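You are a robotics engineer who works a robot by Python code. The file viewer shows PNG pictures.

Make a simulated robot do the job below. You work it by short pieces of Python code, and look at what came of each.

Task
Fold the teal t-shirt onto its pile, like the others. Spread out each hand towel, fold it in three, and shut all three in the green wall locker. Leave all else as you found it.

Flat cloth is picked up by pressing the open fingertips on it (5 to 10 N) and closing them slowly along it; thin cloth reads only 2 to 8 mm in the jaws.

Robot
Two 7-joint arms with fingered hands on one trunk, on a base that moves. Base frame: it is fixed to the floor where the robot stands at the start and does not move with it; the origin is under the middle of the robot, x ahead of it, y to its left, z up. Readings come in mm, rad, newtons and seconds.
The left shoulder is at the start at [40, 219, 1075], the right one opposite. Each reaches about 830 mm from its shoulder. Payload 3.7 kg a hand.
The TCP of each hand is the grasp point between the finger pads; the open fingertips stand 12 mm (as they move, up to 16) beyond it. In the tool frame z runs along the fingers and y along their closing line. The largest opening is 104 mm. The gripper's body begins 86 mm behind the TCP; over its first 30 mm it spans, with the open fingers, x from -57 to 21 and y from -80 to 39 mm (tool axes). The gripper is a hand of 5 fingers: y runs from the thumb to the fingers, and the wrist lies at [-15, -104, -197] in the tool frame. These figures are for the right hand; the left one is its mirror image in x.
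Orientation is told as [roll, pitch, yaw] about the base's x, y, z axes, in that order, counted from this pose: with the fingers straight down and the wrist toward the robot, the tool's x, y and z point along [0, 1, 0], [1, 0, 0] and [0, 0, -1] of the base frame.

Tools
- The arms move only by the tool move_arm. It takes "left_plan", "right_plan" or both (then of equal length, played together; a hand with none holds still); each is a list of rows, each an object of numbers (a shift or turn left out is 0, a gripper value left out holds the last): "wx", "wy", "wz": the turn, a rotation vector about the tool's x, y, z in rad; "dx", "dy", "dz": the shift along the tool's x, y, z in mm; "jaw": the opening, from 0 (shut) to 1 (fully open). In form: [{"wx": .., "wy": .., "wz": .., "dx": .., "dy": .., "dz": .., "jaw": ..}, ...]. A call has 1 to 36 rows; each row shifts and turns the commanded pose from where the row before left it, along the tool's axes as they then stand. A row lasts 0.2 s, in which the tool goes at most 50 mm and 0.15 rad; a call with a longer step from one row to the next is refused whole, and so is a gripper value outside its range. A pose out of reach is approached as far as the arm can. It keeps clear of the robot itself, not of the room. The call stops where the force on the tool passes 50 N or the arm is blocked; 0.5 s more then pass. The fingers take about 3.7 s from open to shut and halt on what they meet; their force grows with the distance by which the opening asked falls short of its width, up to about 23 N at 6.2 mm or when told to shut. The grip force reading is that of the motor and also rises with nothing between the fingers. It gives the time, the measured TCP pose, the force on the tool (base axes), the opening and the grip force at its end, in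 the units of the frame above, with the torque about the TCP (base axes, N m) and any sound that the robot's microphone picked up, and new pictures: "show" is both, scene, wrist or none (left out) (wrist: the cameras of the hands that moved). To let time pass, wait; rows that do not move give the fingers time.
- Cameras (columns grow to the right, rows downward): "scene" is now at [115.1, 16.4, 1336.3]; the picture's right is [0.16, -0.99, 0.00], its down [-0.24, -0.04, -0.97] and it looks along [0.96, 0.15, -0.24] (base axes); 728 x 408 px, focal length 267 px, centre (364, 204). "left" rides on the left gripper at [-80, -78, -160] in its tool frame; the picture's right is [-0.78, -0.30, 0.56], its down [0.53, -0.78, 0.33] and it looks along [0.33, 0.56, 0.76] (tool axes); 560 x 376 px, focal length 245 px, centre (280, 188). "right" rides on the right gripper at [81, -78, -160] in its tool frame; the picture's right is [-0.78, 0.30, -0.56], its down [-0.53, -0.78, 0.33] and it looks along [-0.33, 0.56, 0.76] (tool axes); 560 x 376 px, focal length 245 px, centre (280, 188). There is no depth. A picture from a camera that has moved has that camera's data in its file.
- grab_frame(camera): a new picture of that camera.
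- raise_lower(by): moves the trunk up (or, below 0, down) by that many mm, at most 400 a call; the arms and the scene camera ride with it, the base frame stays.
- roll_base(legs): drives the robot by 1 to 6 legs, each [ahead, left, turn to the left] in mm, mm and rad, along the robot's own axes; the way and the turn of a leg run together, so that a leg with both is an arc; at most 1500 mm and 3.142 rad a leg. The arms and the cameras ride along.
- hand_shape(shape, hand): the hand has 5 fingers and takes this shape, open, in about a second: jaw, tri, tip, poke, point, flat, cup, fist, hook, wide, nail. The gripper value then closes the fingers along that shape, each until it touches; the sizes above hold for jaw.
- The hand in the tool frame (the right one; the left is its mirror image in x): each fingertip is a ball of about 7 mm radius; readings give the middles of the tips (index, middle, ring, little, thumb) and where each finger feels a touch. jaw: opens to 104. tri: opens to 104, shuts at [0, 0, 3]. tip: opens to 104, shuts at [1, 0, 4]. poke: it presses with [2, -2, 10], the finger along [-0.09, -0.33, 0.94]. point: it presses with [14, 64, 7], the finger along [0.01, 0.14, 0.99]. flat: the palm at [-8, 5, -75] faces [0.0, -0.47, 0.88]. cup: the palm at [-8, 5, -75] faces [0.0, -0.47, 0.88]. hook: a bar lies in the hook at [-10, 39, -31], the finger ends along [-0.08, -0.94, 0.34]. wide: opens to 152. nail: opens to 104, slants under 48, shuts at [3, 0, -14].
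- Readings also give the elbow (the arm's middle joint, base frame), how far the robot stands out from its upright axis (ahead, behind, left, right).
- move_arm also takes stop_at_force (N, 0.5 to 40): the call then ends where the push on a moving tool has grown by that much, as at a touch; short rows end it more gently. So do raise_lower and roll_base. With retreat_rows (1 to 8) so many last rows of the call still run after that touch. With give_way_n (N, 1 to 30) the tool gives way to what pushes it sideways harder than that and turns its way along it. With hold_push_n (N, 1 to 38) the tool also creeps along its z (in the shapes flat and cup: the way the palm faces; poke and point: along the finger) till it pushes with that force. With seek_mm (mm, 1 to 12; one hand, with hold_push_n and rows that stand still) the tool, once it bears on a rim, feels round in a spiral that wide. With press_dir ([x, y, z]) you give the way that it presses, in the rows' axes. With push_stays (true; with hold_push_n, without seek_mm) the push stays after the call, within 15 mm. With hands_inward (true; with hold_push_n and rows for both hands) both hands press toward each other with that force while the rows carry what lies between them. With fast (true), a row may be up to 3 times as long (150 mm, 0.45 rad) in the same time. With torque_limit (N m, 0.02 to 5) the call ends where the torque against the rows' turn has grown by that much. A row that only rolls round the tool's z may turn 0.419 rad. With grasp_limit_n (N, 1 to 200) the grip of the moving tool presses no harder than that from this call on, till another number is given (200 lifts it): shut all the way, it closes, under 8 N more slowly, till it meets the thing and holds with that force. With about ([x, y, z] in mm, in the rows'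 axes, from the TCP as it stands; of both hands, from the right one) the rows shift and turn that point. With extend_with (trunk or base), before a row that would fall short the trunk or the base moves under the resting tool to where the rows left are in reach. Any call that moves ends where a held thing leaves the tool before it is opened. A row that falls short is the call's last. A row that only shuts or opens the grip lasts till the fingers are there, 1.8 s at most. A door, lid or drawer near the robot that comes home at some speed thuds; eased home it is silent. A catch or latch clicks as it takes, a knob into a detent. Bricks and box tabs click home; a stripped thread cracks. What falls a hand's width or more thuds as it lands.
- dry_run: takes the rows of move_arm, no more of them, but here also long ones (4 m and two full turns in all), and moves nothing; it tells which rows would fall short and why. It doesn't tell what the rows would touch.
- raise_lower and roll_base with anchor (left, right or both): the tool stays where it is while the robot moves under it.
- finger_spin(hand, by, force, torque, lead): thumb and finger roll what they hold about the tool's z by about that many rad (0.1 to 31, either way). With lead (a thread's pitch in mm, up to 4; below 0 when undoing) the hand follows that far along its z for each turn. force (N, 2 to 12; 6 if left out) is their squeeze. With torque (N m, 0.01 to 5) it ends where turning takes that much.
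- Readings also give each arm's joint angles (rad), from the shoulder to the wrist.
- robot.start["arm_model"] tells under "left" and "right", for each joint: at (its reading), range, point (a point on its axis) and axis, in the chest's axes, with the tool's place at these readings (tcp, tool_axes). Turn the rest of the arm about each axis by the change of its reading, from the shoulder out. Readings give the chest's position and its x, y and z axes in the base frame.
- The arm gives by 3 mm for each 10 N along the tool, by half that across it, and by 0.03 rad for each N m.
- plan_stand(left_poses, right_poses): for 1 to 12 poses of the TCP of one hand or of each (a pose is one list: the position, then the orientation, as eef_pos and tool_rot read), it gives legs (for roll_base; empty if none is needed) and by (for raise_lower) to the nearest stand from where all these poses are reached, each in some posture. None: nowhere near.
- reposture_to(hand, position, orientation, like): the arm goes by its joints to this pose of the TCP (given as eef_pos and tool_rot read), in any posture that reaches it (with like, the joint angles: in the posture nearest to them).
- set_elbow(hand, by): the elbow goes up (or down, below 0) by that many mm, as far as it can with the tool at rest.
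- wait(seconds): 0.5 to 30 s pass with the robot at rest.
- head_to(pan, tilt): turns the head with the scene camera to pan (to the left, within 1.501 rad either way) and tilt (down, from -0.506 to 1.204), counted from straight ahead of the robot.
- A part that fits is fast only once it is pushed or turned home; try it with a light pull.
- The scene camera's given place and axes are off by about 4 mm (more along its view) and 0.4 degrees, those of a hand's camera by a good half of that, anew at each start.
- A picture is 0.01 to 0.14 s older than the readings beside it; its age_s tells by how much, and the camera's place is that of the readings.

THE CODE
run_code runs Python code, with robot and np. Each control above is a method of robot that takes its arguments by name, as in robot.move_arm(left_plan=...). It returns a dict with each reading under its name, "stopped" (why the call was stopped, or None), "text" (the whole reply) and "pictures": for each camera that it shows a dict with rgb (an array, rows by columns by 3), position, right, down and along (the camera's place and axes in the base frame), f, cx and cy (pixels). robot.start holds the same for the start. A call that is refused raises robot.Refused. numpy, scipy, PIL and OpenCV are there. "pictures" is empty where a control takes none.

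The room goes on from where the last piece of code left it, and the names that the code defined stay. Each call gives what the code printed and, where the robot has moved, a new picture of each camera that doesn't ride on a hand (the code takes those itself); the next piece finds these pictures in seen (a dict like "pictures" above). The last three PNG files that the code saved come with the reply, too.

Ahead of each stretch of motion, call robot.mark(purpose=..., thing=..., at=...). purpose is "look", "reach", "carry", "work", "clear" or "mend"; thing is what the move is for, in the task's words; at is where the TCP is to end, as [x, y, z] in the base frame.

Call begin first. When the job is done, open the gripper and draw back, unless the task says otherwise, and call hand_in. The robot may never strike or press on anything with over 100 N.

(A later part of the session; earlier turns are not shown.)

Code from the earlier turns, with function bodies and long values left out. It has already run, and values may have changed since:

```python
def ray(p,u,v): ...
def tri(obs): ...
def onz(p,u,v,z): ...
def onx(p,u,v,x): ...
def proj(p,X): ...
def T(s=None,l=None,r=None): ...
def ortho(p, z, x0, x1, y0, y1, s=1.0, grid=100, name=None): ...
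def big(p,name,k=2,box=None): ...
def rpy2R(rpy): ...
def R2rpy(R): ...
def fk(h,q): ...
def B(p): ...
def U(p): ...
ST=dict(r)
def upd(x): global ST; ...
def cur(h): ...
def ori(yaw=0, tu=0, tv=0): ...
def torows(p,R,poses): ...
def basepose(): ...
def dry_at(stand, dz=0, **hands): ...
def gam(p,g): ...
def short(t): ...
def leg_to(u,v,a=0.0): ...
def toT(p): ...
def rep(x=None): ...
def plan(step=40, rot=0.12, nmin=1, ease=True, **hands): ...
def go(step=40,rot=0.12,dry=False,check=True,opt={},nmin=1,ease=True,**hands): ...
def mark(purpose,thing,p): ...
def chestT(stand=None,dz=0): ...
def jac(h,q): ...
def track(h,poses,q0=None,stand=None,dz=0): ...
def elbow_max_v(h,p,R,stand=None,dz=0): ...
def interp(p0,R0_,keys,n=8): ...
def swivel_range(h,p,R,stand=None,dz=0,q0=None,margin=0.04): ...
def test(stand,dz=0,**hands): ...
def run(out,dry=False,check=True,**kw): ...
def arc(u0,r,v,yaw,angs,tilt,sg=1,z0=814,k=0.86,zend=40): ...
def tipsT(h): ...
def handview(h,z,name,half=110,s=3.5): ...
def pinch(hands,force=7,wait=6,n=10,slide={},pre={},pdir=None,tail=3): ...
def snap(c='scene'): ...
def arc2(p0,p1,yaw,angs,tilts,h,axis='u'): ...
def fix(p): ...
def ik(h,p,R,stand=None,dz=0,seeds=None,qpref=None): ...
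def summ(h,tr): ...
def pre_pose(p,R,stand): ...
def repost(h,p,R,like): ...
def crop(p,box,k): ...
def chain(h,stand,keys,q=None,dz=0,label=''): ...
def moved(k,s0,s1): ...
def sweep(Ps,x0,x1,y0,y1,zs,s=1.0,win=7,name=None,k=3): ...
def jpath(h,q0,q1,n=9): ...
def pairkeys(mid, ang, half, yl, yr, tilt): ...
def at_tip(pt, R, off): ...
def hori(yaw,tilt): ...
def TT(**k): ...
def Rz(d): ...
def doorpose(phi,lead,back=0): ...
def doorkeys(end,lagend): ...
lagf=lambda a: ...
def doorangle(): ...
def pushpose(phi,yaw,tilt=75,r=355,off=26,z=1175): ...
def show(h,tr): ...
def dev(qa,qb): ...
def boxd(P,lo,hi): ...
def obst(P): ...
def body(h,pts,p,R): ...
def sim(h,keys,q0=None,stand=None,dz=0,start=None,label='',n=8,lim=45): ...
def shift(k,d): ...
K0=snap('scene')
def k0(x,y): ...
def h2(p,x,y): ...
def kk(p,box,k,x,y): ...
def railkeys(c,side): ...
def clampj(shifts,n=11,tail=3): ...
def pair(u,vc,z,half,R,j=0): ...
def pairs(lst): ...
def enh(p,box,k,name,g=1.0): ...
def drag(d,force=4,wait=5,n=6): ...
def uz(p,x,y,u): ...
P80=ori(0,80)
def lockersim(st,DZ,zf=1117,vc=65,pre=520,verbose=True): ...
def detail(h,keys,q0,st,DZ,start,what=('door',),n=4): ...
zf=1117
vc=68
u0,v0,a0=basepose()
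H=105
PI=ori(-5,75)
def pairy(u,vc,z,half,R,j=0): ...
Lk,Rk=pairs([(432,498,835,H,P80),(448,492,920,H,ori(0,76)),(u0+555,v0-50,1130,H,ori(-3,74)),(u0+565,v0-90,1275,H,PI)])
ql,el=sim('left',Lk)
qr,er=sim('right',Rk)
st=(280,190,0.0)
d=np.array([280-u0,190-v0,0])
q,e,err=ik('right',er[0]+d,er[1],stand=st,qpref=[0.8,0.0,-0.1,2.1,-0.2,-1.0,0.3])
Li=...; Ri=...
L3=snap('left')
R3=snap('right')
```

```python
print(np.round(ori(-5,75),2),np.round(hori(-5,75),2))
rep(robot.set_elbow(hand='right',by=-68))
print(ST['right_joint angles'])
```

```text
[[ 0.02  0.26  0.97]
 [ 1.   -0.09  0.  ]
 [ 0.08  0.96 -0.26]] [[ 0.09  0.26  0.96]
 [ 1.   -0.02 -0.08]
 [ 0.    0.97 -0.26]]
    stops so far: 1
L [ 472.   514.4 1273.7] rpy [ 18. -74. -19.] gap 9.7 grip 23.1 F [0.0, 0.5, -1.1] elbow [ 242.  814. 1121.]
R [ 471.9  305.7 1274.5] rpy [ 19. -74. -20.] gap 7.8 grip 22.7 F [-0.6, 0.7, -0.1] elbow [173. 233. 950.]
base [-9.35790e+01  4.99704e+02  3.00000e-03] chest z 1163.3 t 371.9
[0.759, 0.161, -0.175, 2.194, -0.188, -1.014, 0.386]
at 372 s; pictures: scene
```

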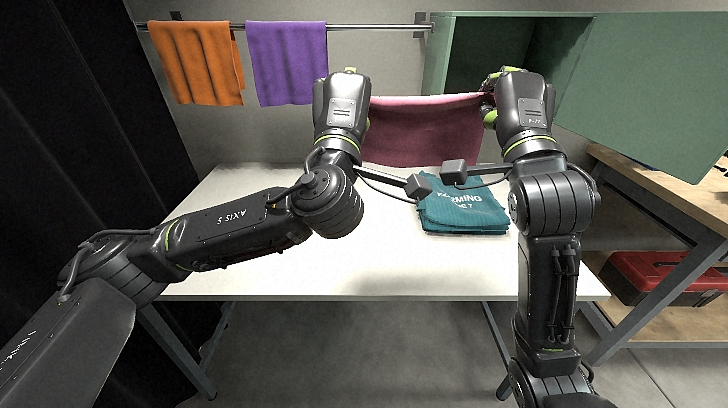

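```python
def lockkeys(vc,zf,yaw=-4,uf=1068,H=105):
    return pairs([(915,vc,zf+158,H,hori(yaw,75)),(uf,vc,zf+143,H,hori(yaw,75)),(uf-48,vc,zf+83,H,hori(yaw,58)),(uf-106,vc,zf+25,H,hori(yaw,42)),(905,vc,zf+30,H,hori(yaw,42))])
st=(280,190,0.0); d=np.array([280-u0,190-v0,0])
for vc,yaw in ((66,-3),(64,-4)):
    Li,Ri=lockkeys(vc,1117,yaw)
    sim('left',Li,stand=st,start=(cur('left')[0]+d,cur('left')[1])); sim('right',Ri,stand=st,start=(cur('right')[0]+d,cur('right')[1]))
mark('carry','pink hand towel',[962,-37,1142])
rep(robot.roll_base(legs=[leg_to(278,192,0.0)]))
K3=snap('scene'); big(K3,'a1.png',2)
L3=snap('left');R3=snap('right'); big(L3,'kl.png',2); big(R3,'kr.png',2)
```

```text
left err 0.002 margins [1.47 0.39 1.38 0.55 2.22 0.57 1.34] q_end [ 1.38  0.22 -1.15  1.68  0.11 -1.44  1.13] elbow end [ 629.  461. 1114.] max v 500.0 min z 1114.0
       near: {'lockL': (6, 'wrist'), 'lockB': (15, 'thumb'), 'lockT': (33, 'fing'), 'rail': (37, 'fing')}
   right err 0.002 margins [1.86 0.52 2.33 0.35 2.62 0.65 2.6 ] q_end [ 0.84  0.32 -0.2   1.93  0.11 -1.35  0.32] elbow end [ 558. -124.  977.] max v -64.0 min z 951.0
       near: {'door': (-1, 'fore'), 'lockR': (16, 'fing'), 'lockB': (15, 'thumb'), 'lockT': (33, 'fing')}
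   left err 0.002 margins [1.47 0.39 1.39 0.55 2.22 0.59 1.34] q_end [ 1.39  0.23 -1.15  1.68  0.13 -1.42  1.14] elbow end [ 629.  463. 1116.] max v 500.0 min z 1116.0
       near: {'lockL': (5, 'wrist'), 'lockB': (15, 'thumb'), 'lockT': (33, 'fing'), 'rail': (38, 'fing')}
   right err 0.002 margins [1.86 0.51 2.34 0.35 2.58 0.64 2.59] q_end [ 0.84  0.3  -0.2   1.93  0.09 -1.36  0.32] elbow end [ 559. -118.  975.] max v -61.0 min z 951.0
       near: {'door': (3, 'fore'), 'lockR': (14, 'fing'), 'lockB': (15, 'thumb'), 'lockT': (33, 'fing')}
    stops so far: 1
L [ 844.4  213.3 1273.6] rpy [ 18. -74. -19.] gap 9.7 grip 22.9 F [-0.3, 0.3, -0.9] elbow [ 612.  513. 1122.]
R [ 845.3    4.3 1273.9] rpy [ 19. -74. -20.] gap 7.8 grip 23.0 F [-0.5, 0.3, -0.5] elbow [546. -69. 950.]
base [2.72787e+02 1.94642e+02 4.00000e-03] chest z 1163.4 t 375.4
at 376 s; pictures: scene, a1.png, kl.png, kr.png
```

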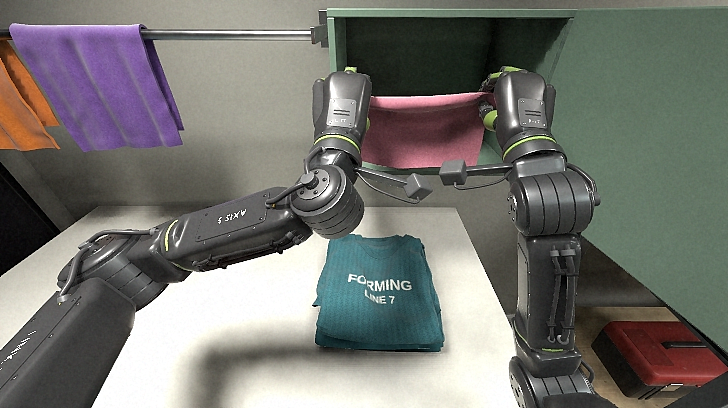

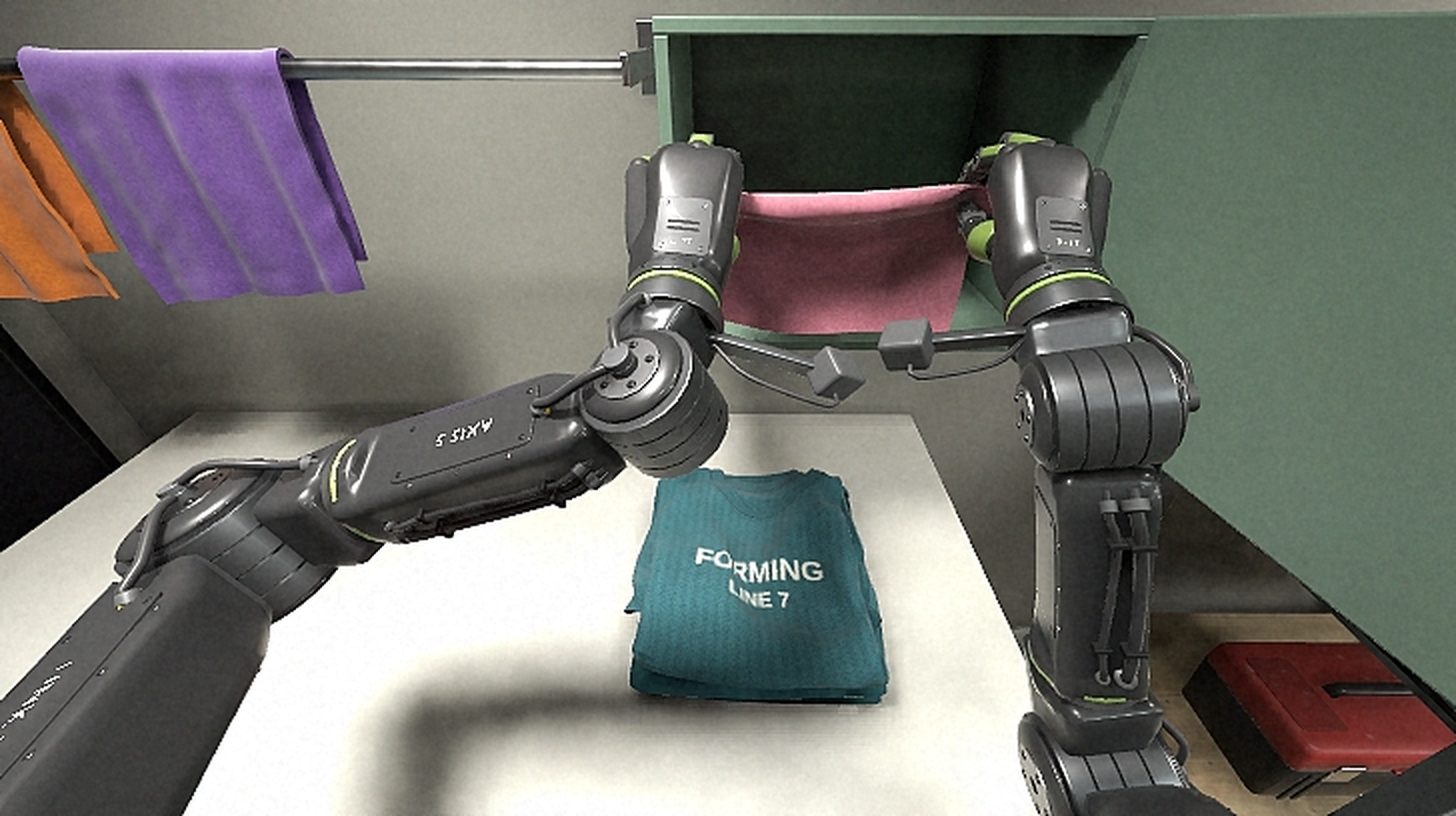

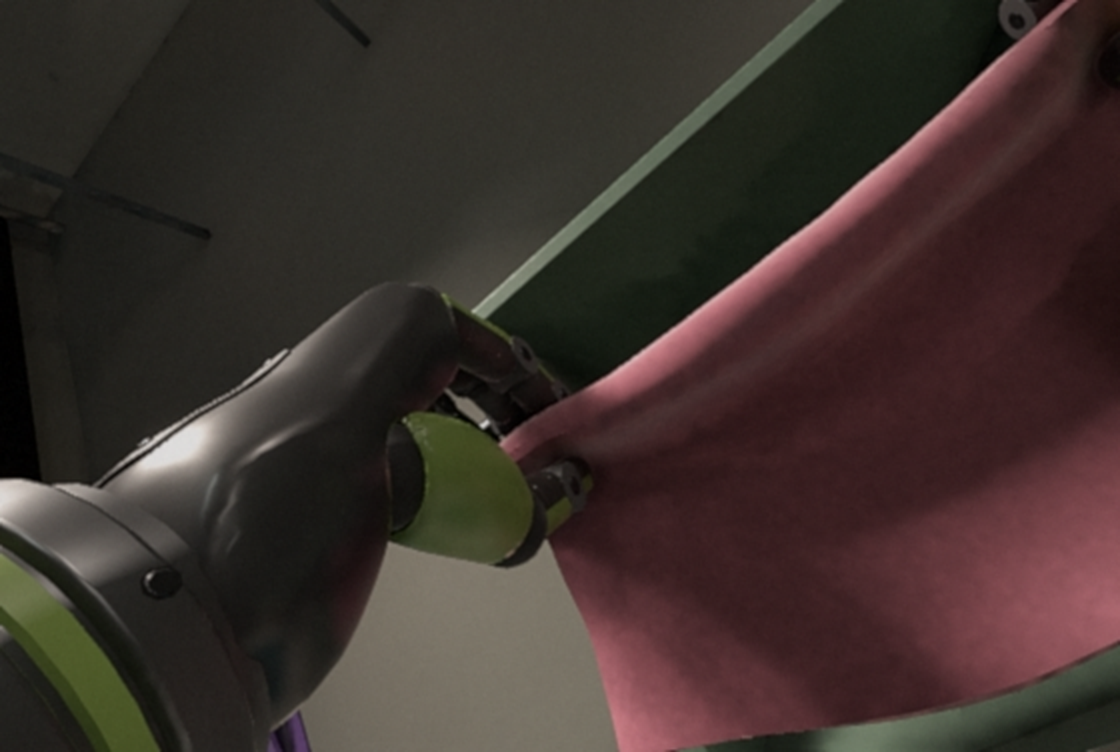

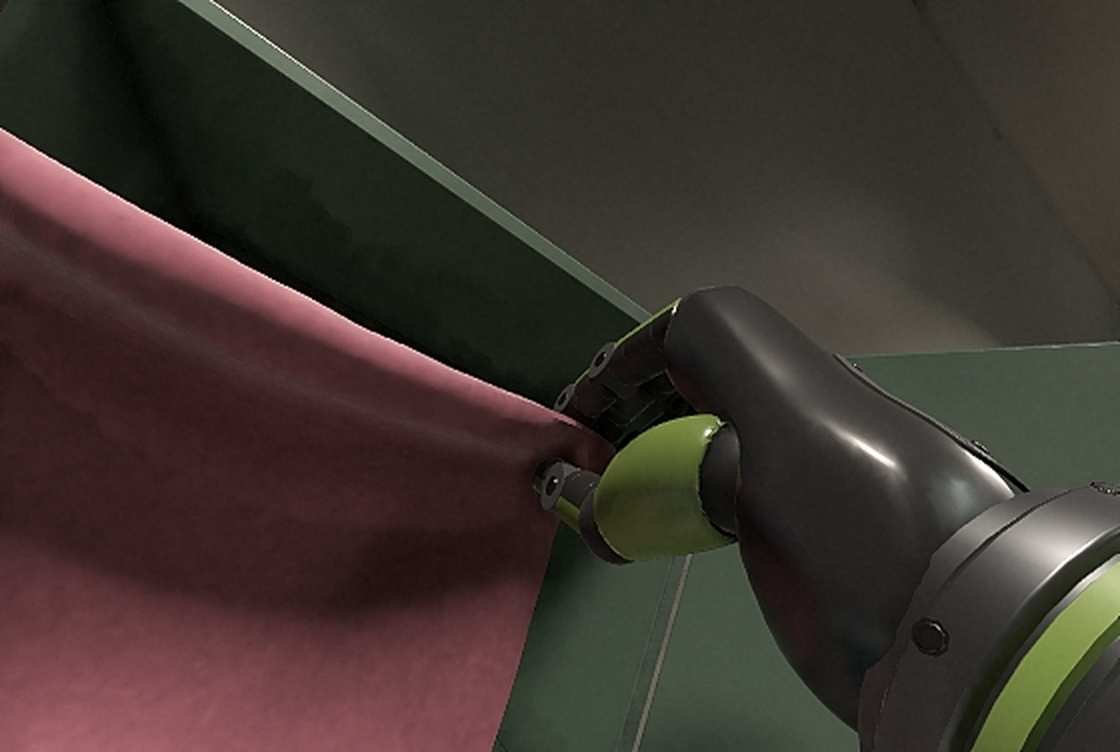

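```python
print(np.round(onx(*h2(K3,667,35),908)),np.round(onx(*h2(K3,1138,37),908)),np.round(onx(*h2(K3,654,17),908)))
enh(K3,(340,140,520,190),7,'a1.png',0.8)
print('floor edge',np.round(onz(*h2(K3,860,338),1117)),np.round(onz(*h2(K3,860,349),1103)))
for x,y in [(725,318),(800,334),(950,331)]: print([np.round(onx(*h2(K3,x,y),u)) for u in (855,870)])
print('tri',tri([h2(K3,725,318),h2(L3,625,752)]))
print('door',[np.round(onz(*h2(K3,x,y),1102)) for x,y in [(1180,482),(1300,585),(1450,728)]])
```

```text
[ 908.  250. 1388.] [ 908. -124. 1387.] [ 908.  260. 1400.]
floor edge [ 911.   58. 1117.] [ 911.   56. 1103.]
[array([ 855.,  204., 1167.]), array([ 870.,  205., 1160.])]
[array([ 855.,  131., 1150.]), array([ 870.,  129., 1143.])]
[array([ 855.,  -14., 1154.]), array([ 870.,  -20., 1146.])]
tri (array([ 769.5,  203.6, 1205.4]), [2.3, 2.3])
door [array([ 699., -155., 1102.]), array([ 603., -167., 1102.]), array([ 517., -169., 1102.])]
at 376 s; pictures: a1.png
```

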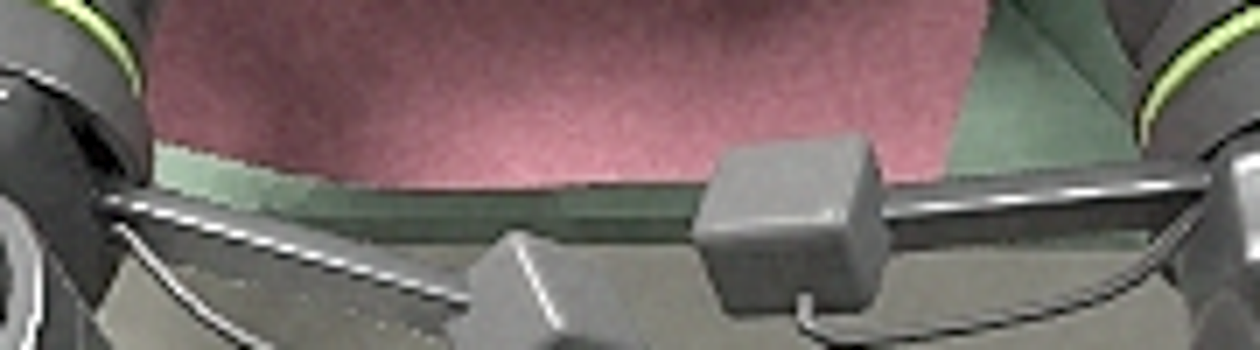

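```python
VCL=64; H=104.5
def lockkeys(zf,vc=64,yaw=-4,uf=1068,H=104.5):
    return pairs([(885,vc+6,zf+155,H,hori(yaw,75)),(960,vc,zf+152,H,hori(yaw,75)),(uf,vc,zf+138,H,hori(yaw,74)),(uf-28,vc,zf+100,H,hori(yaw,64)),(uf-70,vc,zf+58,H,hori(yaw,52)),(uf-110,vc,zf+25,H,hori(yaw,42))])
Li,Ri=lockkeys(1117)
sim('left',Li); sim('right',Ri)
mark('carry','pink hand towel',Ri[-1][0])
go(step=18,left=Li[:3],right=Ri[:3])
K4=snap('scene'); big(K4,'a1.png',3,(280,0,620,240))
print(ST['left_joint angles'],ST['right_joint angles'])
```

```text
left err 0.002 margins [1.46 0.35 1.38 0.55 2.21 0.62 1.31] q_end [ 1.41  0.15 -1.16  1.4   0.13 -1.21  1.11] elbow end [ 625.  446. 1123.] max v 507.0 min z 1117.0
       near: {'lockL': (6, 'wrist'), 'lockB': (16, 'thumb'), 'lockT': (36, 'fing'), 'rail': (40, 'fing')}
   right err 0.002 margins [1.85 0.52 2.34 0.36 2.6  0.82 2.59] q_end [ 0.92  0.28 -0.22  1.68  0.08 -1.19  0.3 ] elbow end [ 570. -106.  995.] max v -58.0 min z 951.0
       near: {'door': (4, 'fore'), 'lockR': (14, 'fing'), 'lockB': (16, 'thumb'), 'lockT': (36, 'fing')}
    left joints allow a turn about the tool's z of: [1.571, -0.698] / right joints allow a turn about the tool's z of: [0.524, -0.698] / stops so far: 1
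L [1067.1  167.9 1255.6] rpy [  0. -74.  -4.] gap 9.7 grip 23.0 F [-0.1, 0.4, -0.9] elbow [ 630.  389. 1156.]
R [1067.6  -40.  1255.4] rpy [  0. -74.  -4.] gap 7.8 grip 22.6 F [-0.7, 0.4, -0.1] elbow [ 606.  -66. 1043.]
base [2.72787e+02 1.94642e+02 5.00000e-03] chest z 1164.6 t 379.9
[1.518, -0.03, -1.22, 0.805, -0.609, -0.705, 1.677] [1.11, 0.155, -0.182, 1.169, -0.283, -0.358, 0.476]
at 380 s; pictures: scene, a1.png
```

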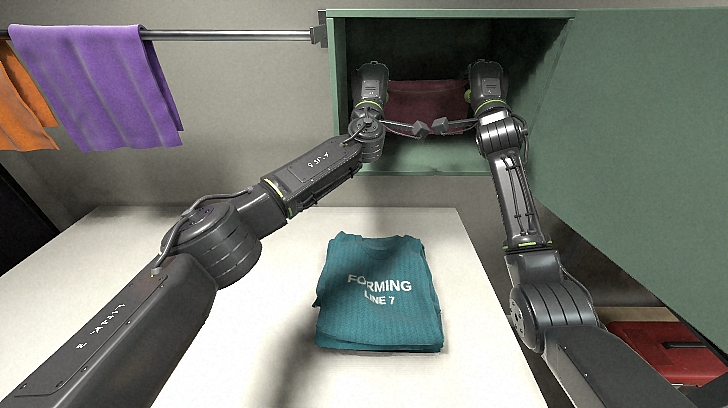

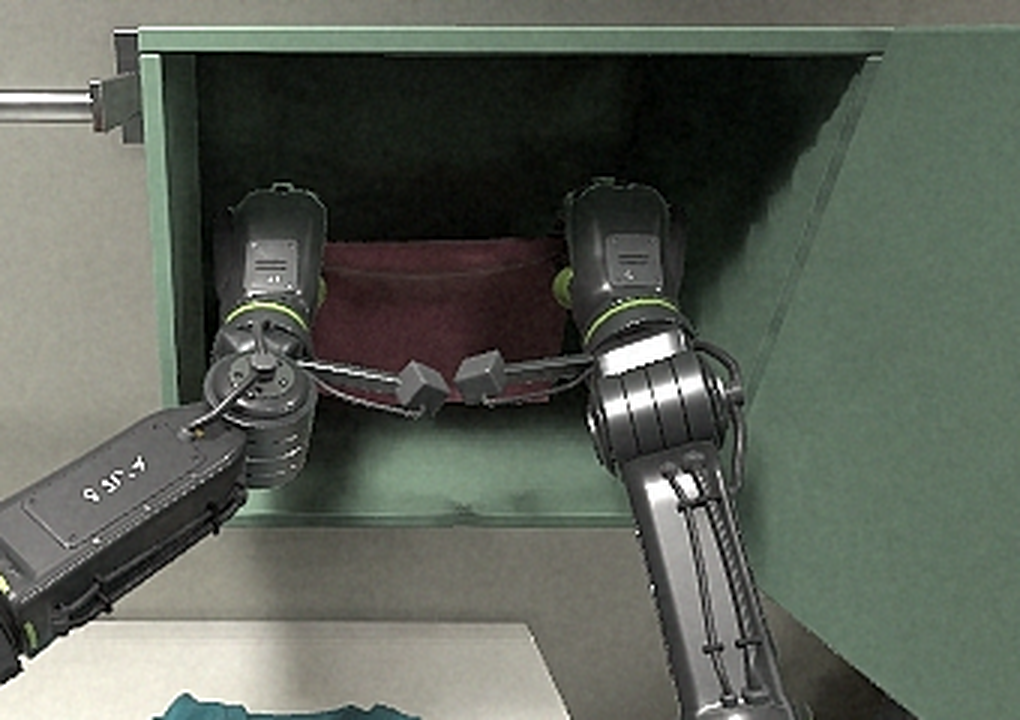

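```python
print([np.round(onx(K4,280+530/3,402/3,u)) for u in (1060,1075,1090)])
sim('left',Li[3:]); sim('right',Ri[3:])
go(step=13,left=Li[3:],right=Ri[3:])
K4=snap('scene'); enh(K4,(280,0,620,240),3,'a1.png',0.7)
L3=snap('left');R3=snap('right'); enh(L3,(0,0,560,376),2,'kl.png',0.7); enh(R3,(0,0,560,376),2,'kr.png',0.7)
```

```text
[array([1060.,  -37., 1141.]), array([1075.,  -43., 1135.]), array([1090.,  -48., 1129.])]
   left err 0.001 margins [1.45 0.37 1.35 0.76 2.28 0.8  1.34] q_end [ 1.43  0.16 -1.19  1.4   0.15 -1.21  1.14] elbow end [ 625.  449. 1130.] max v 449.0 min z 1130.0
       near: {'lockL': (10, 'wrist'), 'lockB': (16, 'thumb')}
   right err 0.001 margins [1.86 0.56 2.29 0.84 2.59 0.82 2.53] q_end [ 0.93  0.33 -0.27  1.68  0.1  -1.18  0.36] elbow end [ 568. -119. 1000.] max v -69.0 min z 1000.0
       near: {'door': (-3, 'fore'), 'lockR': (14, 'fing'), 'lockB': (16, 'thumb')}
    left joints allow a turn about the tool's z of: [2.094, -1.396] / right joints allow a turn about the tool's z of: [2.618, -2.618] / stops so far: 1
L [ 958.1  168.9 1142.1] rpy [ -0. -42.  -4.] gap 7.2 grip 22.5 F [0.2, 0.3, -0.3] elbow [ 627.  451. 1129.]
R [ 957.7  -40.7 1142. ] rpy [ -0. -42.  -4.] gap 7.2 grip 22.6 F [-0.2, 0.6, 0.0] elbow [ 569. -121. 1000.]
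base [2.72883e+02 1.94539e+02 5.00000e-03] chest z 1163.9 t 383.6
at 384 s; pictures: scene, a1.png, kl.png, kr.png
```

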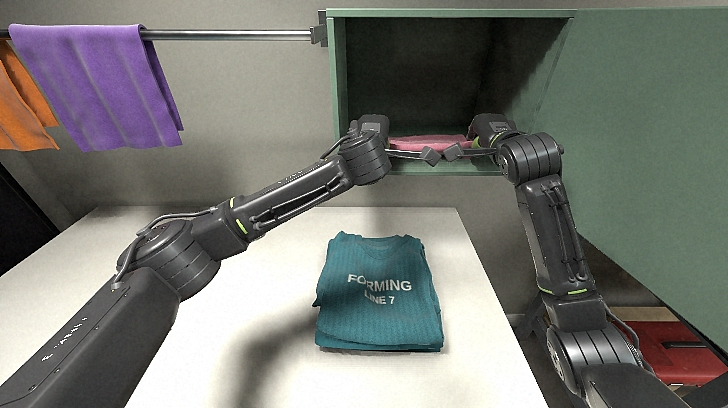

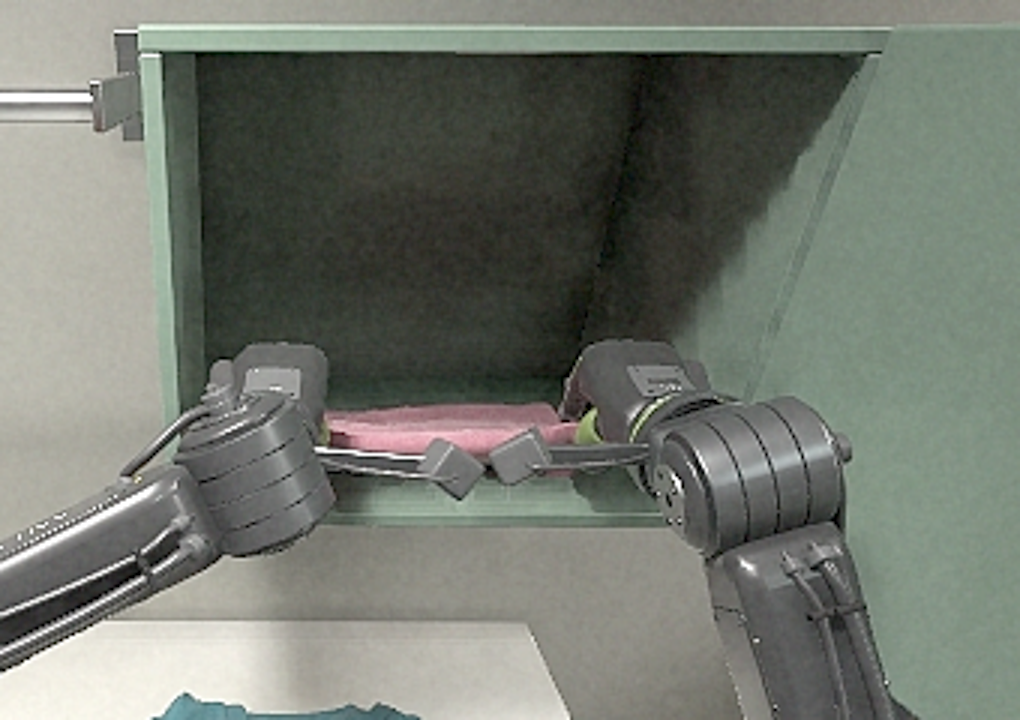

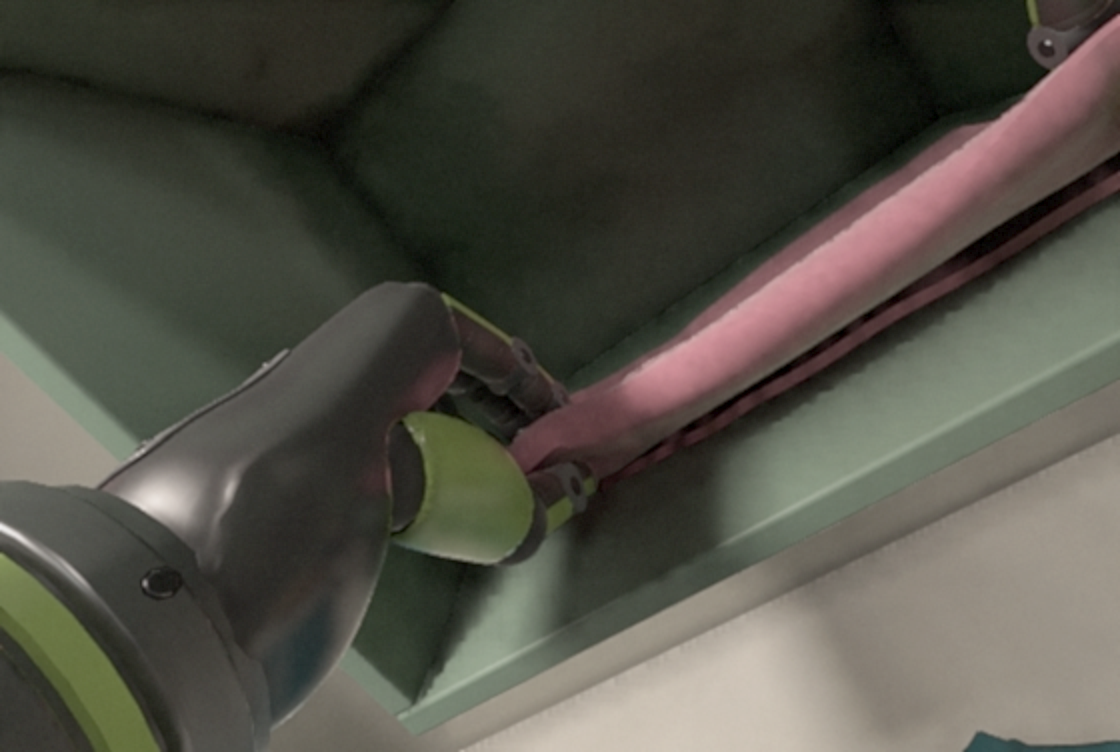

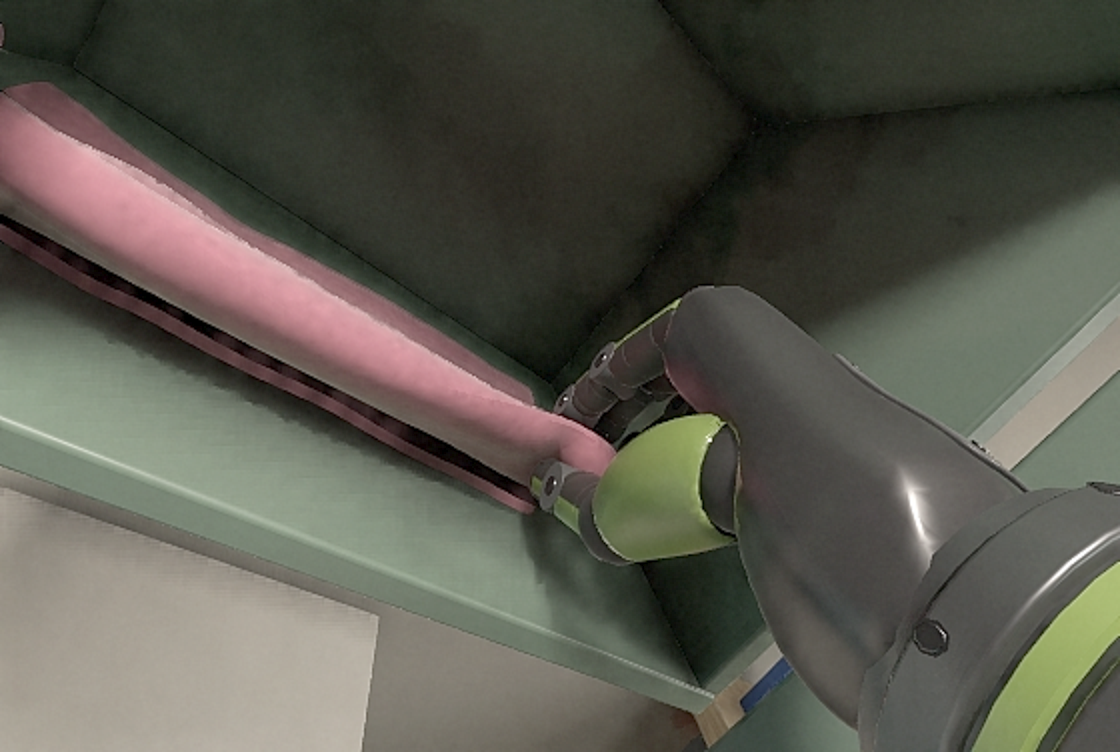

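```python
print('hem',np.round(onz(*h2(R3,530,510),1120)),np.round(onz(*h2(R3,200,340),1120)),np.round(onz(*h2(L3,610,485),1120)),np.round(onz(*h2(L3,900,315),1120)))
print('far',np.round(onz(*h2(R3,530,397),1130)),np.round(onz(*h2(R3,50,84),1130)),np.round(onz(*h2(L3,975,126),1130)))
Li,Ri=pairs([(985,64,1185,H,hori(-4,52)),(1040,64,1245,H,hori(-4,62)),(1085,64,1272,H,hori(-4,66))])
sim('left',Li); sim('right',Ri)
mark('mend','pink hand towel',Ri[-1][0])
go(step=16,left=Li,right=Ri)
K4=snap('scene'); enh(K4,(330,40,520,190),6,'a1.png',0.55)
L3=snap('left');R3=snap('right'); enh(L3,(0,0,560,376),2,'kl.png',0.7); enh(R3,(0,0,560,376),2,'kr.png',0.7)
```

```text
hem [ 960.  -47. 1120.] [ 962.   82. 1120.] [ 970.  166. 1120.] [ 966.   43. 1120.]
far [1065.  -59. 1130.] [1081.  199. 1130.] [1079.  -65. 1130.]
   left err 0.002 margins [1.33 0.26 1.37 0.48 2.52 0.81 1.52] q_end [ 1.64 -0.14 -1.18  0.52 -0.34 -0.55  1.48] elbow end [ 622.  352. 1193.] max v 448.0 min z 1130.0
       near: {'lockL': (-3, 'wrist'), 'lockB': (19, 'thumb'), 'lockT': (30, 'fing'), 'rail': (43, 'knuck')}
   right err 0.001 margins [1.69 0.58 2.28 0.84 2.74 0.84 2.58] q_end [ 1.28  0.18 -0.28  0.99 -0.12 -0.47  0.42] elbow end [ 620.  -73. 1094.] max v -73.0 min z 1002.0
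       near: {'door': (-5, 'fore'), 'lockR': (14, 'fing'), 'lockB': (19, 'thumb'), 'lockT': (30, 'fing')}
    left joints allow a turn about the tool's z of: [0.698, -0.349] / right joints allow a turn about the tool's z of: [1.396, -0.349] / stops so far: 1
L [1085.3  167.7 1271.9] rpy [  1. -66.  -5.] gap 6.7 grip 23.2 F [-0.2, 0.4, -0.9] elbow [ 625.  366. 1201.]
R [1085.   -41.1 1272.7] rpy [  0. -66.  -4.] gap 7.2 grip 23.1 F [-0.5, 0.7, -0.4] elbow [ 621.  -74. 1090.]
base [2.72783e+02 1.94542e+02 5.00000e-03] chest z 1163.3 t 386.8
at 388 s; pictures: scene, a1.png, kl.png, kr.png
```

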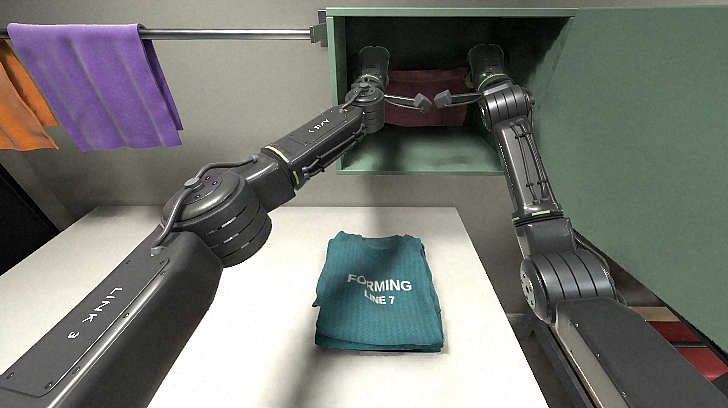

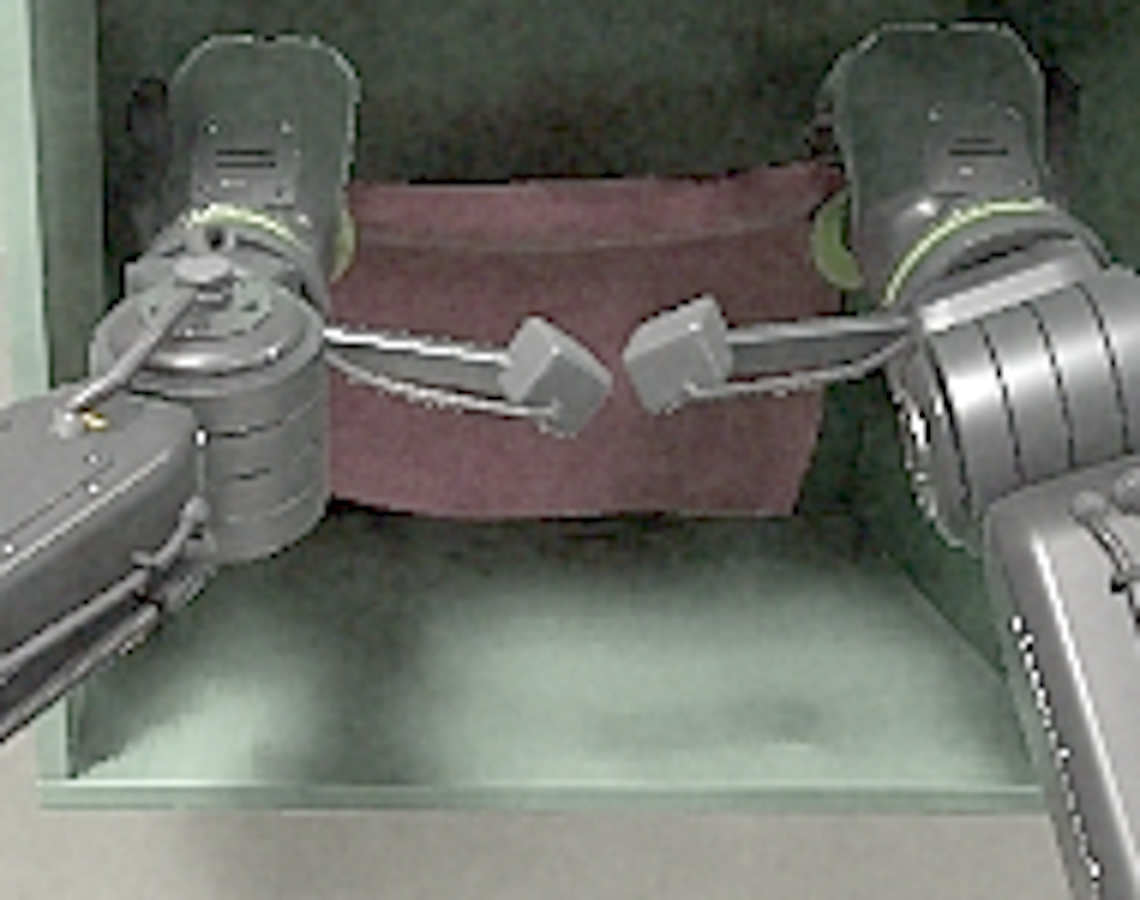

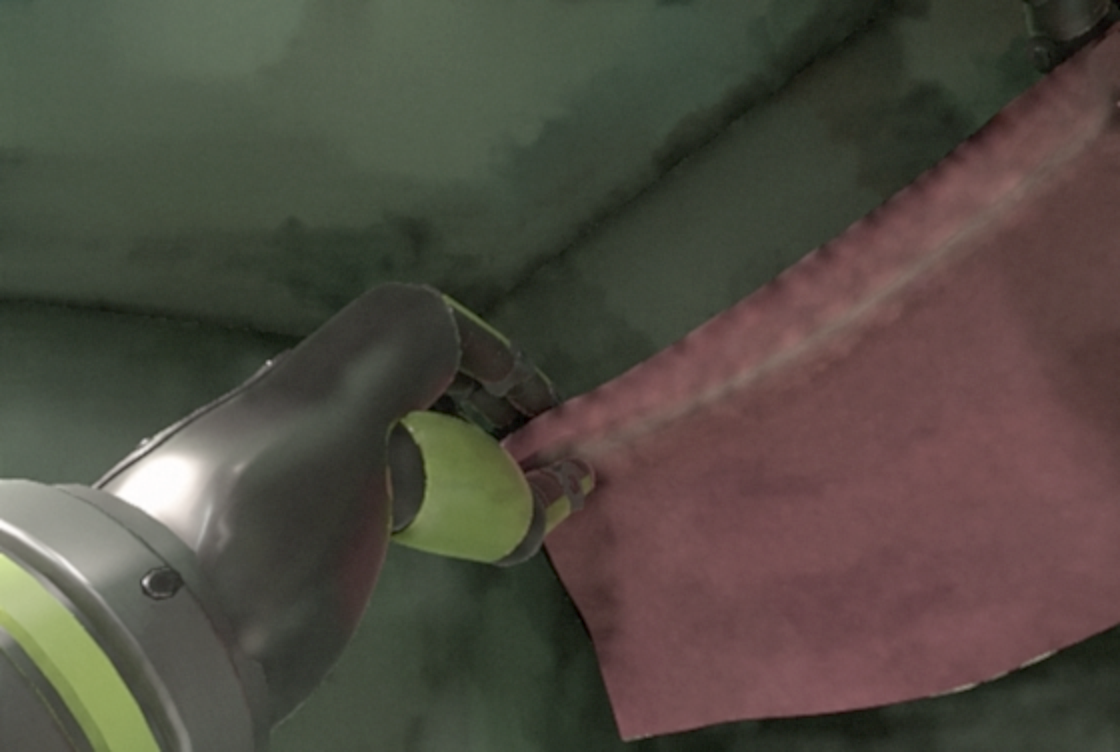

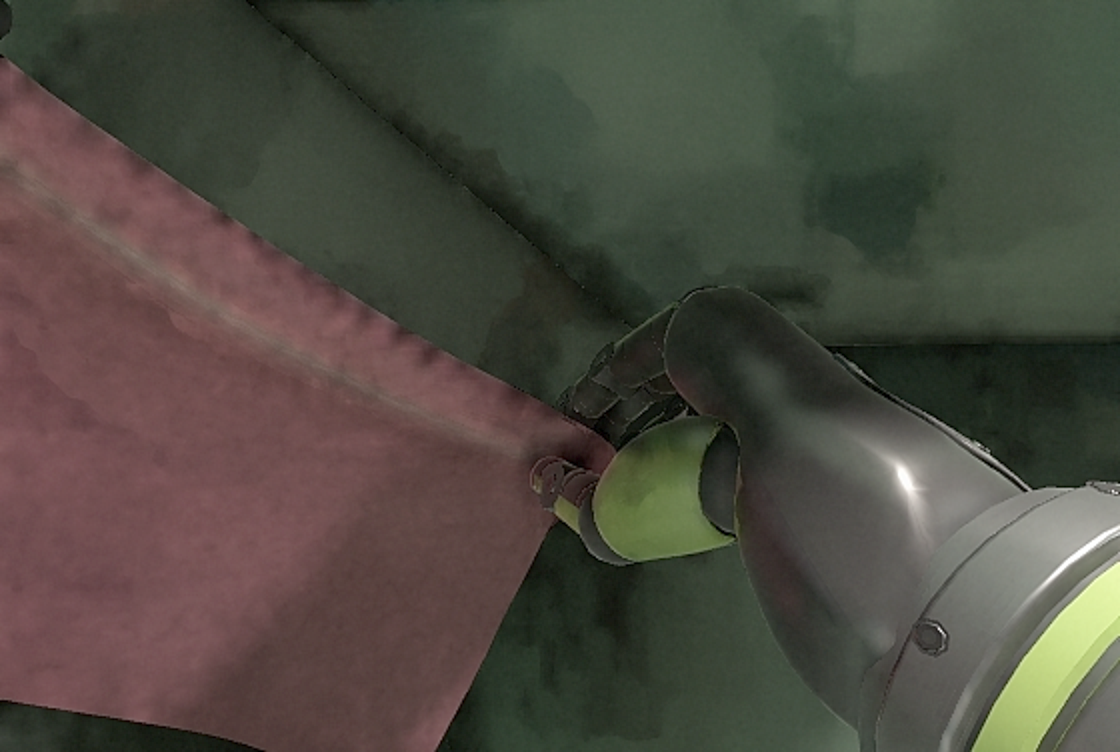

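```python
hx=np.array([330,400,500,650,793])/6+330-0.42; hy=np.array([497,508,518,514,515])/6+40-0.42
def hem(p,x,y):
    best=None
    for u in np.arange(1000,1160,1.0):
        P=onx(*h2(p,x,y),u); a=proj(K4,P); e=abs(a[1]-np.interp(a[0],hx,hy))
        if best is None or e<best[0]: best=(e,np.round(P),np.round(a))
    return best
for p,pts in ((L3,[(622,741),(800,716),(950,693),(1115,627)]),(R3,[(2,702),(140,722),(268,750)])):
    for x,y in pts: print(hem(p,x,y))
```

```text
(np.float64(0.9750755923374044), array([1159.,  246., 1139.]), array([349., 121.]))
(np.float64(0.0404380572728229), array([1094.,  144., 1157.]), array([386., 123.]))
(np.float64(0.020399658911713914), array([1083.,   98., 1155.]), array([404., 125.]))
(np.float64(0.04662034953756233), array([1095.,   49., 1149.]), array([421., 126.]))
(np.float64(0.04234953296716526), array([1078.,   64., 1154.]), array([417., 126.]))
(np.float64(0.043695003634681484), array([1084.,   34., 1153.]), array([428., 126.]))
(np.float64(0.03063593529417119), array([1083.,   -2., 1154.]), array([442., 125.]))
at 388 s; pictures: none, as the robot has not moved
```

```python
La=L3; Ra=R3
rep(robot.wait(seconds=8))
K4=snap('scene'); L3=snap('left');R3=snap('right')
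a=np.vstack([La['rgb'][270:376,280:560],L3['rgb'][270:376,280:560],Ra['rgb'][270:376,0:280],R3['rgb'][270:376,0:280]])
enh({'rgb':a},(0,0,280,424),3,'kl.png',0.65); enh(K4,(330,40,520,190),6,'a1.png',0.55)
```

```text
left_mean force: [-0.13, 0.19, -0.79] / right_mean force: [-0.56, 0.58, -0.61] / stops so far: 1
L [1085.7  167.6 1271.7] rpy [  1. -66.  -5.] gap 6.7 grip 23.0 F [-0.2, 0.3, -0.8] elbow [ 625.  365. 1201.]
R [1085.   -41.3 1272.5] rpy [  0. -66.  -4.] gap 7.2 grip 23.3 F [-0.5, 0.5, -0.7] elbow [ 621.  -74. 1090.]
base [2.72783e+02 1.94542e+02 4.00000e-03] chest z 1163.3 t 395.8
at 396 s; pictures: scene, kl.png, a1.png
```

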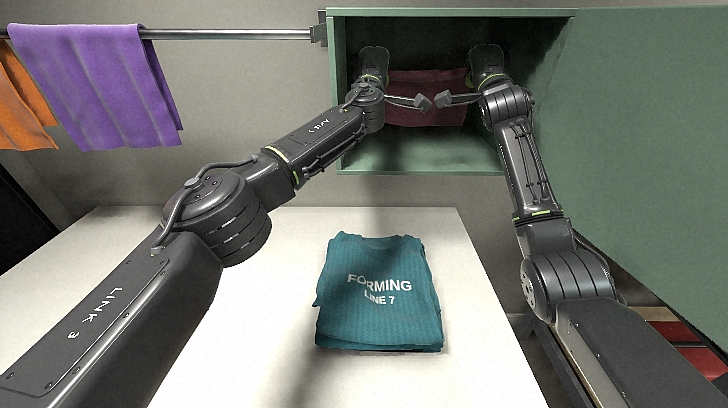

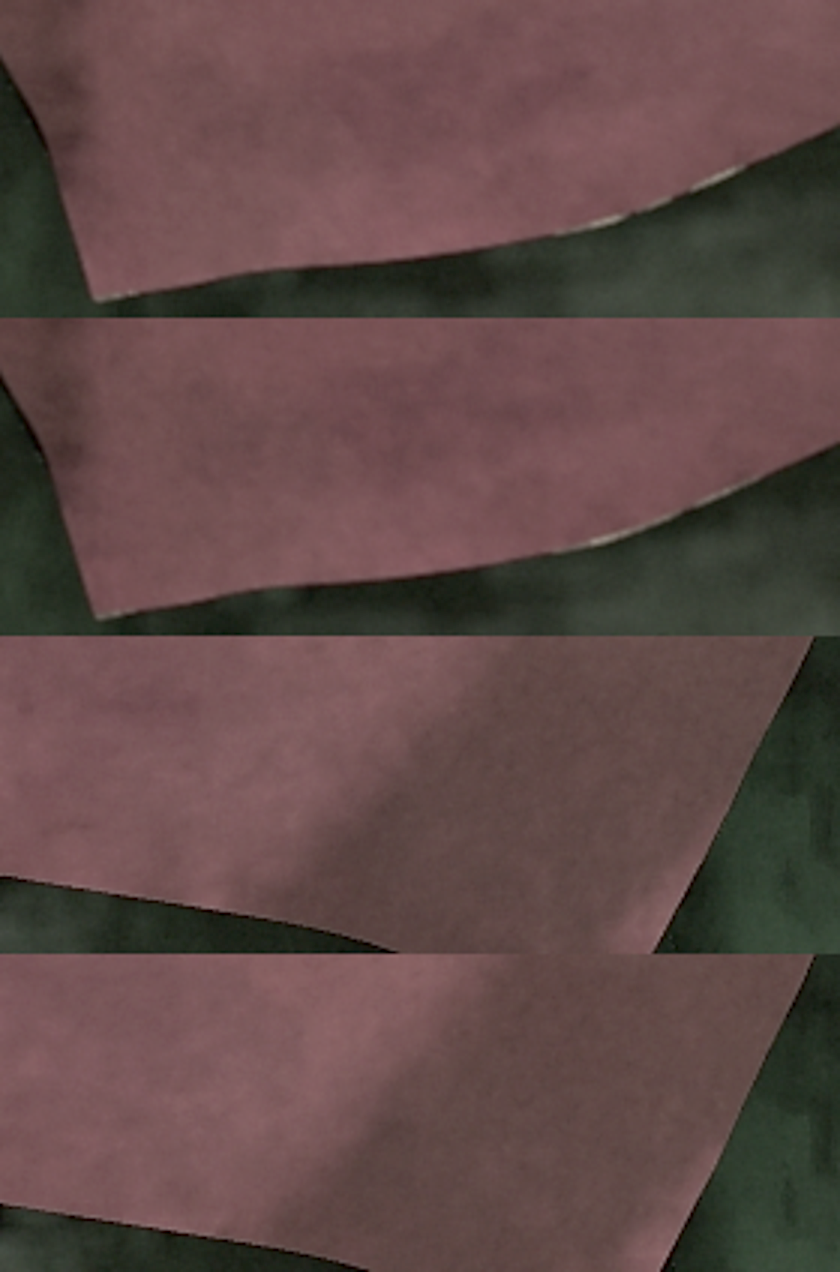

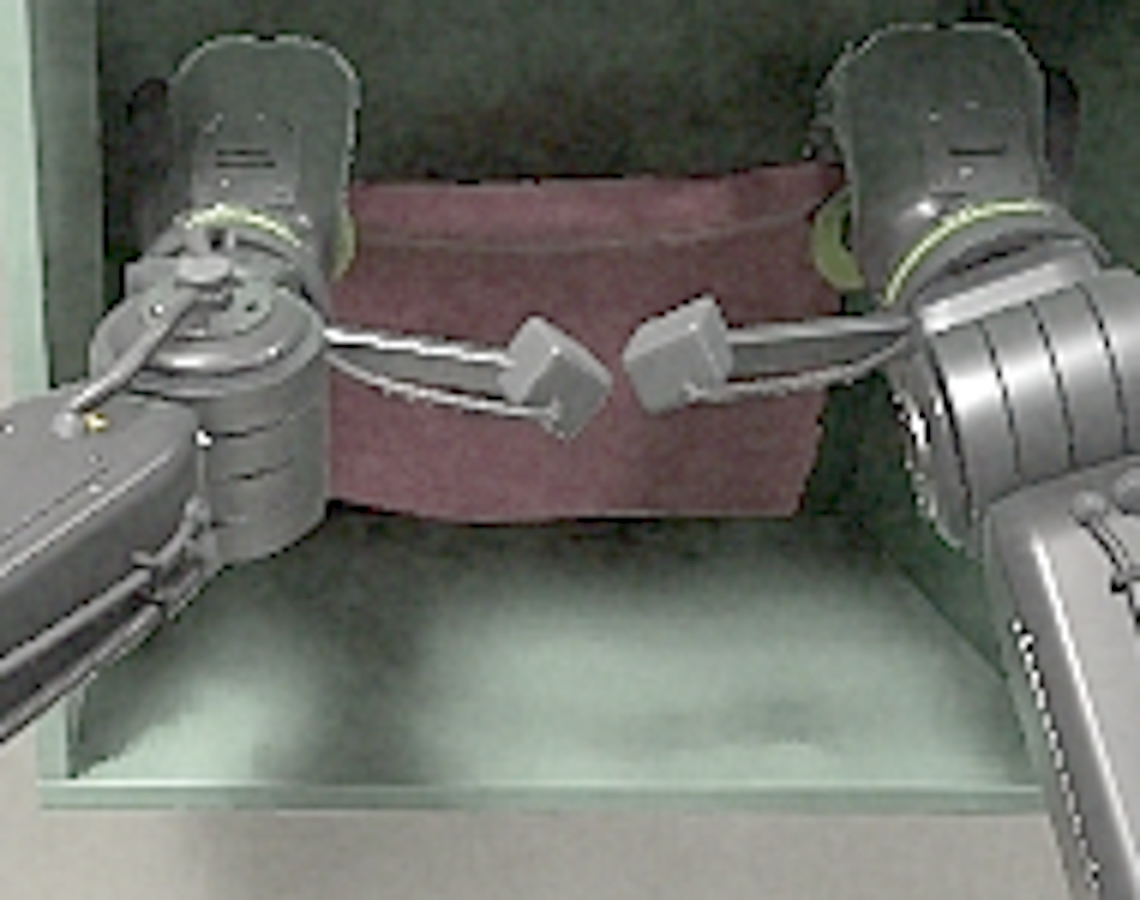

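```python
Li,Ri=pairs([(960,65,1266,H,hori(-4,64)),(885,68,1252,H,hori(-4,60)),(878,68,1208,H,hori(-4,54))])
ql,el=sim('left',Li); qr,er=sim('right',Ri)
Lj,Rj=pairs([(920,66,1196,H,hori(-4,48)),(972,64,1172,H,hori(-4,38)),(1024,64,1153,H,hori(-4,30)),(1046,64,1158,H,hori(-4,34))])
sim('left',Lj,q0=ql,start=el); sim('right',Rj,q0=qr,start=er)
```

```text
left err 0.002 margins [1.31 0.35 1.24 0.67 2.66 0.57 1.52] q_end [ 1.55  0.28 -1.3   1.79  0.06 -1.44  1.31] elbow end [ 622.  484. 1164.] max v 484.0 min z 1164.0
       near: {'lockL': (8, 'wrist'), 'lockT': (31, 'fing'), 'rail': (37, 'fing')}
   right err 0.002 margins [1.73 0.6  2.29 0.46 2.76 0.73 2.6 ] q_end [ 0.85  0.36 -0.21  2.05  0.05 -1.28  0.39] elbow end [ 551. -131.  983.] max v -79.0 min z 983.0
       near: {'door': (-9, 'fore'), 'lockR': (15, 'fing'), 'lockT': (30, 'fing')}
   left err 0.002 margins [1.33 0.32 1.27 0.63 2.31 0.58 1.7 ] q_end [ 1.64 -0.08 -1.24  0.67  0.5  -0.87  0.88] elbow end [ 625.  372. 1193.] max v 483.0 min z 1164.0
       near: {'lockL': (7, 'wrist'), 'lockB': (39, 'thumb')}
   right err 0.001 margins [1.7  0.61 2.26 0.49 2.68 0.73 2.62] q_end [ 1.26  0.21 -0.31  1.08  0.16 -1.06  0.25] elbow end [ 616.  -83. 1088.] max v -83.0 min z 985.0
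       near: {'door': (-11, 'fore'), 'lockR': (13, 'fing'), 'lockB': (39, 'thumb')}
at 396 s; pictures: none, as the robot has not moved
```

```python
mark('mend','pink hand towel',Ri[-1][0])
go(step=20,left=Li,right=Ri)
K4=snap('scene'); enh(K4,(330,60,560,230),5,'a1.png',0.7)
mark('carry','pink hand towel',Rj[2][0])
go(step=13,left=Lj[:3],right=Rj[:3])
K5=snap('scene'); enh(K5,(330,60,560,230),5,'a2.png',0.7)
L3=snap('left');R3=snap('right'); enh({'rgb':np.hstack([L3['rgb'],R3['rgb']])},(0,0,1120,376),1,'kl.png',0.7)
```

```text
left joints allow a turn about the tool's z of: [1.222, -1.396] / right joints allow a turn about the tool's z of: [2.269, -4.014] / stops so far: 1
L [ 877.1  173.8 1207.4] rpy [ -1. -54.  -3.] gap 5.1 grip 22.8 F [0.1, 0.5, -0.6] elbow [ 623.  489. 1173.]
R [ 878.   -35.9 1208.5] rpy [  0. -54.  -4.] gap 7.2 grip 23.1 F [-0.8, 0.5, -0.3] elbow [ 554. -131.  983.]
base [2.72883e+02 1.94539e+02 4.00000e-03] chest z 1163.4 t 399.1
    left joints allow a turn about the tool's z of: [0.873, -0.524] / right joints allow a turn about the tool's z of: [1.222, -1.047] / stops so far: 1
L [1024.2  167.4 1153.2] rpy [  0. -30.  -4.] gap 4.8 grip 23.3 F [0.0, 0.6, -0.5] elbow [ 629.  393. 1194.]
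R [1024.3  -40.9 1152.4] rpy [ -0. -30.  -4.] gap 7.2 grip 22.8 F [-1.1, 0.2, -0.5] elbow [ 615.  -89. 1081.]
base [2.72783e+02 1.94542e+02 4.00000e-03] chest z 1163.2 t 402.6
at 403 s; pictures: scene, a1.png, a2.png, kl.png
```

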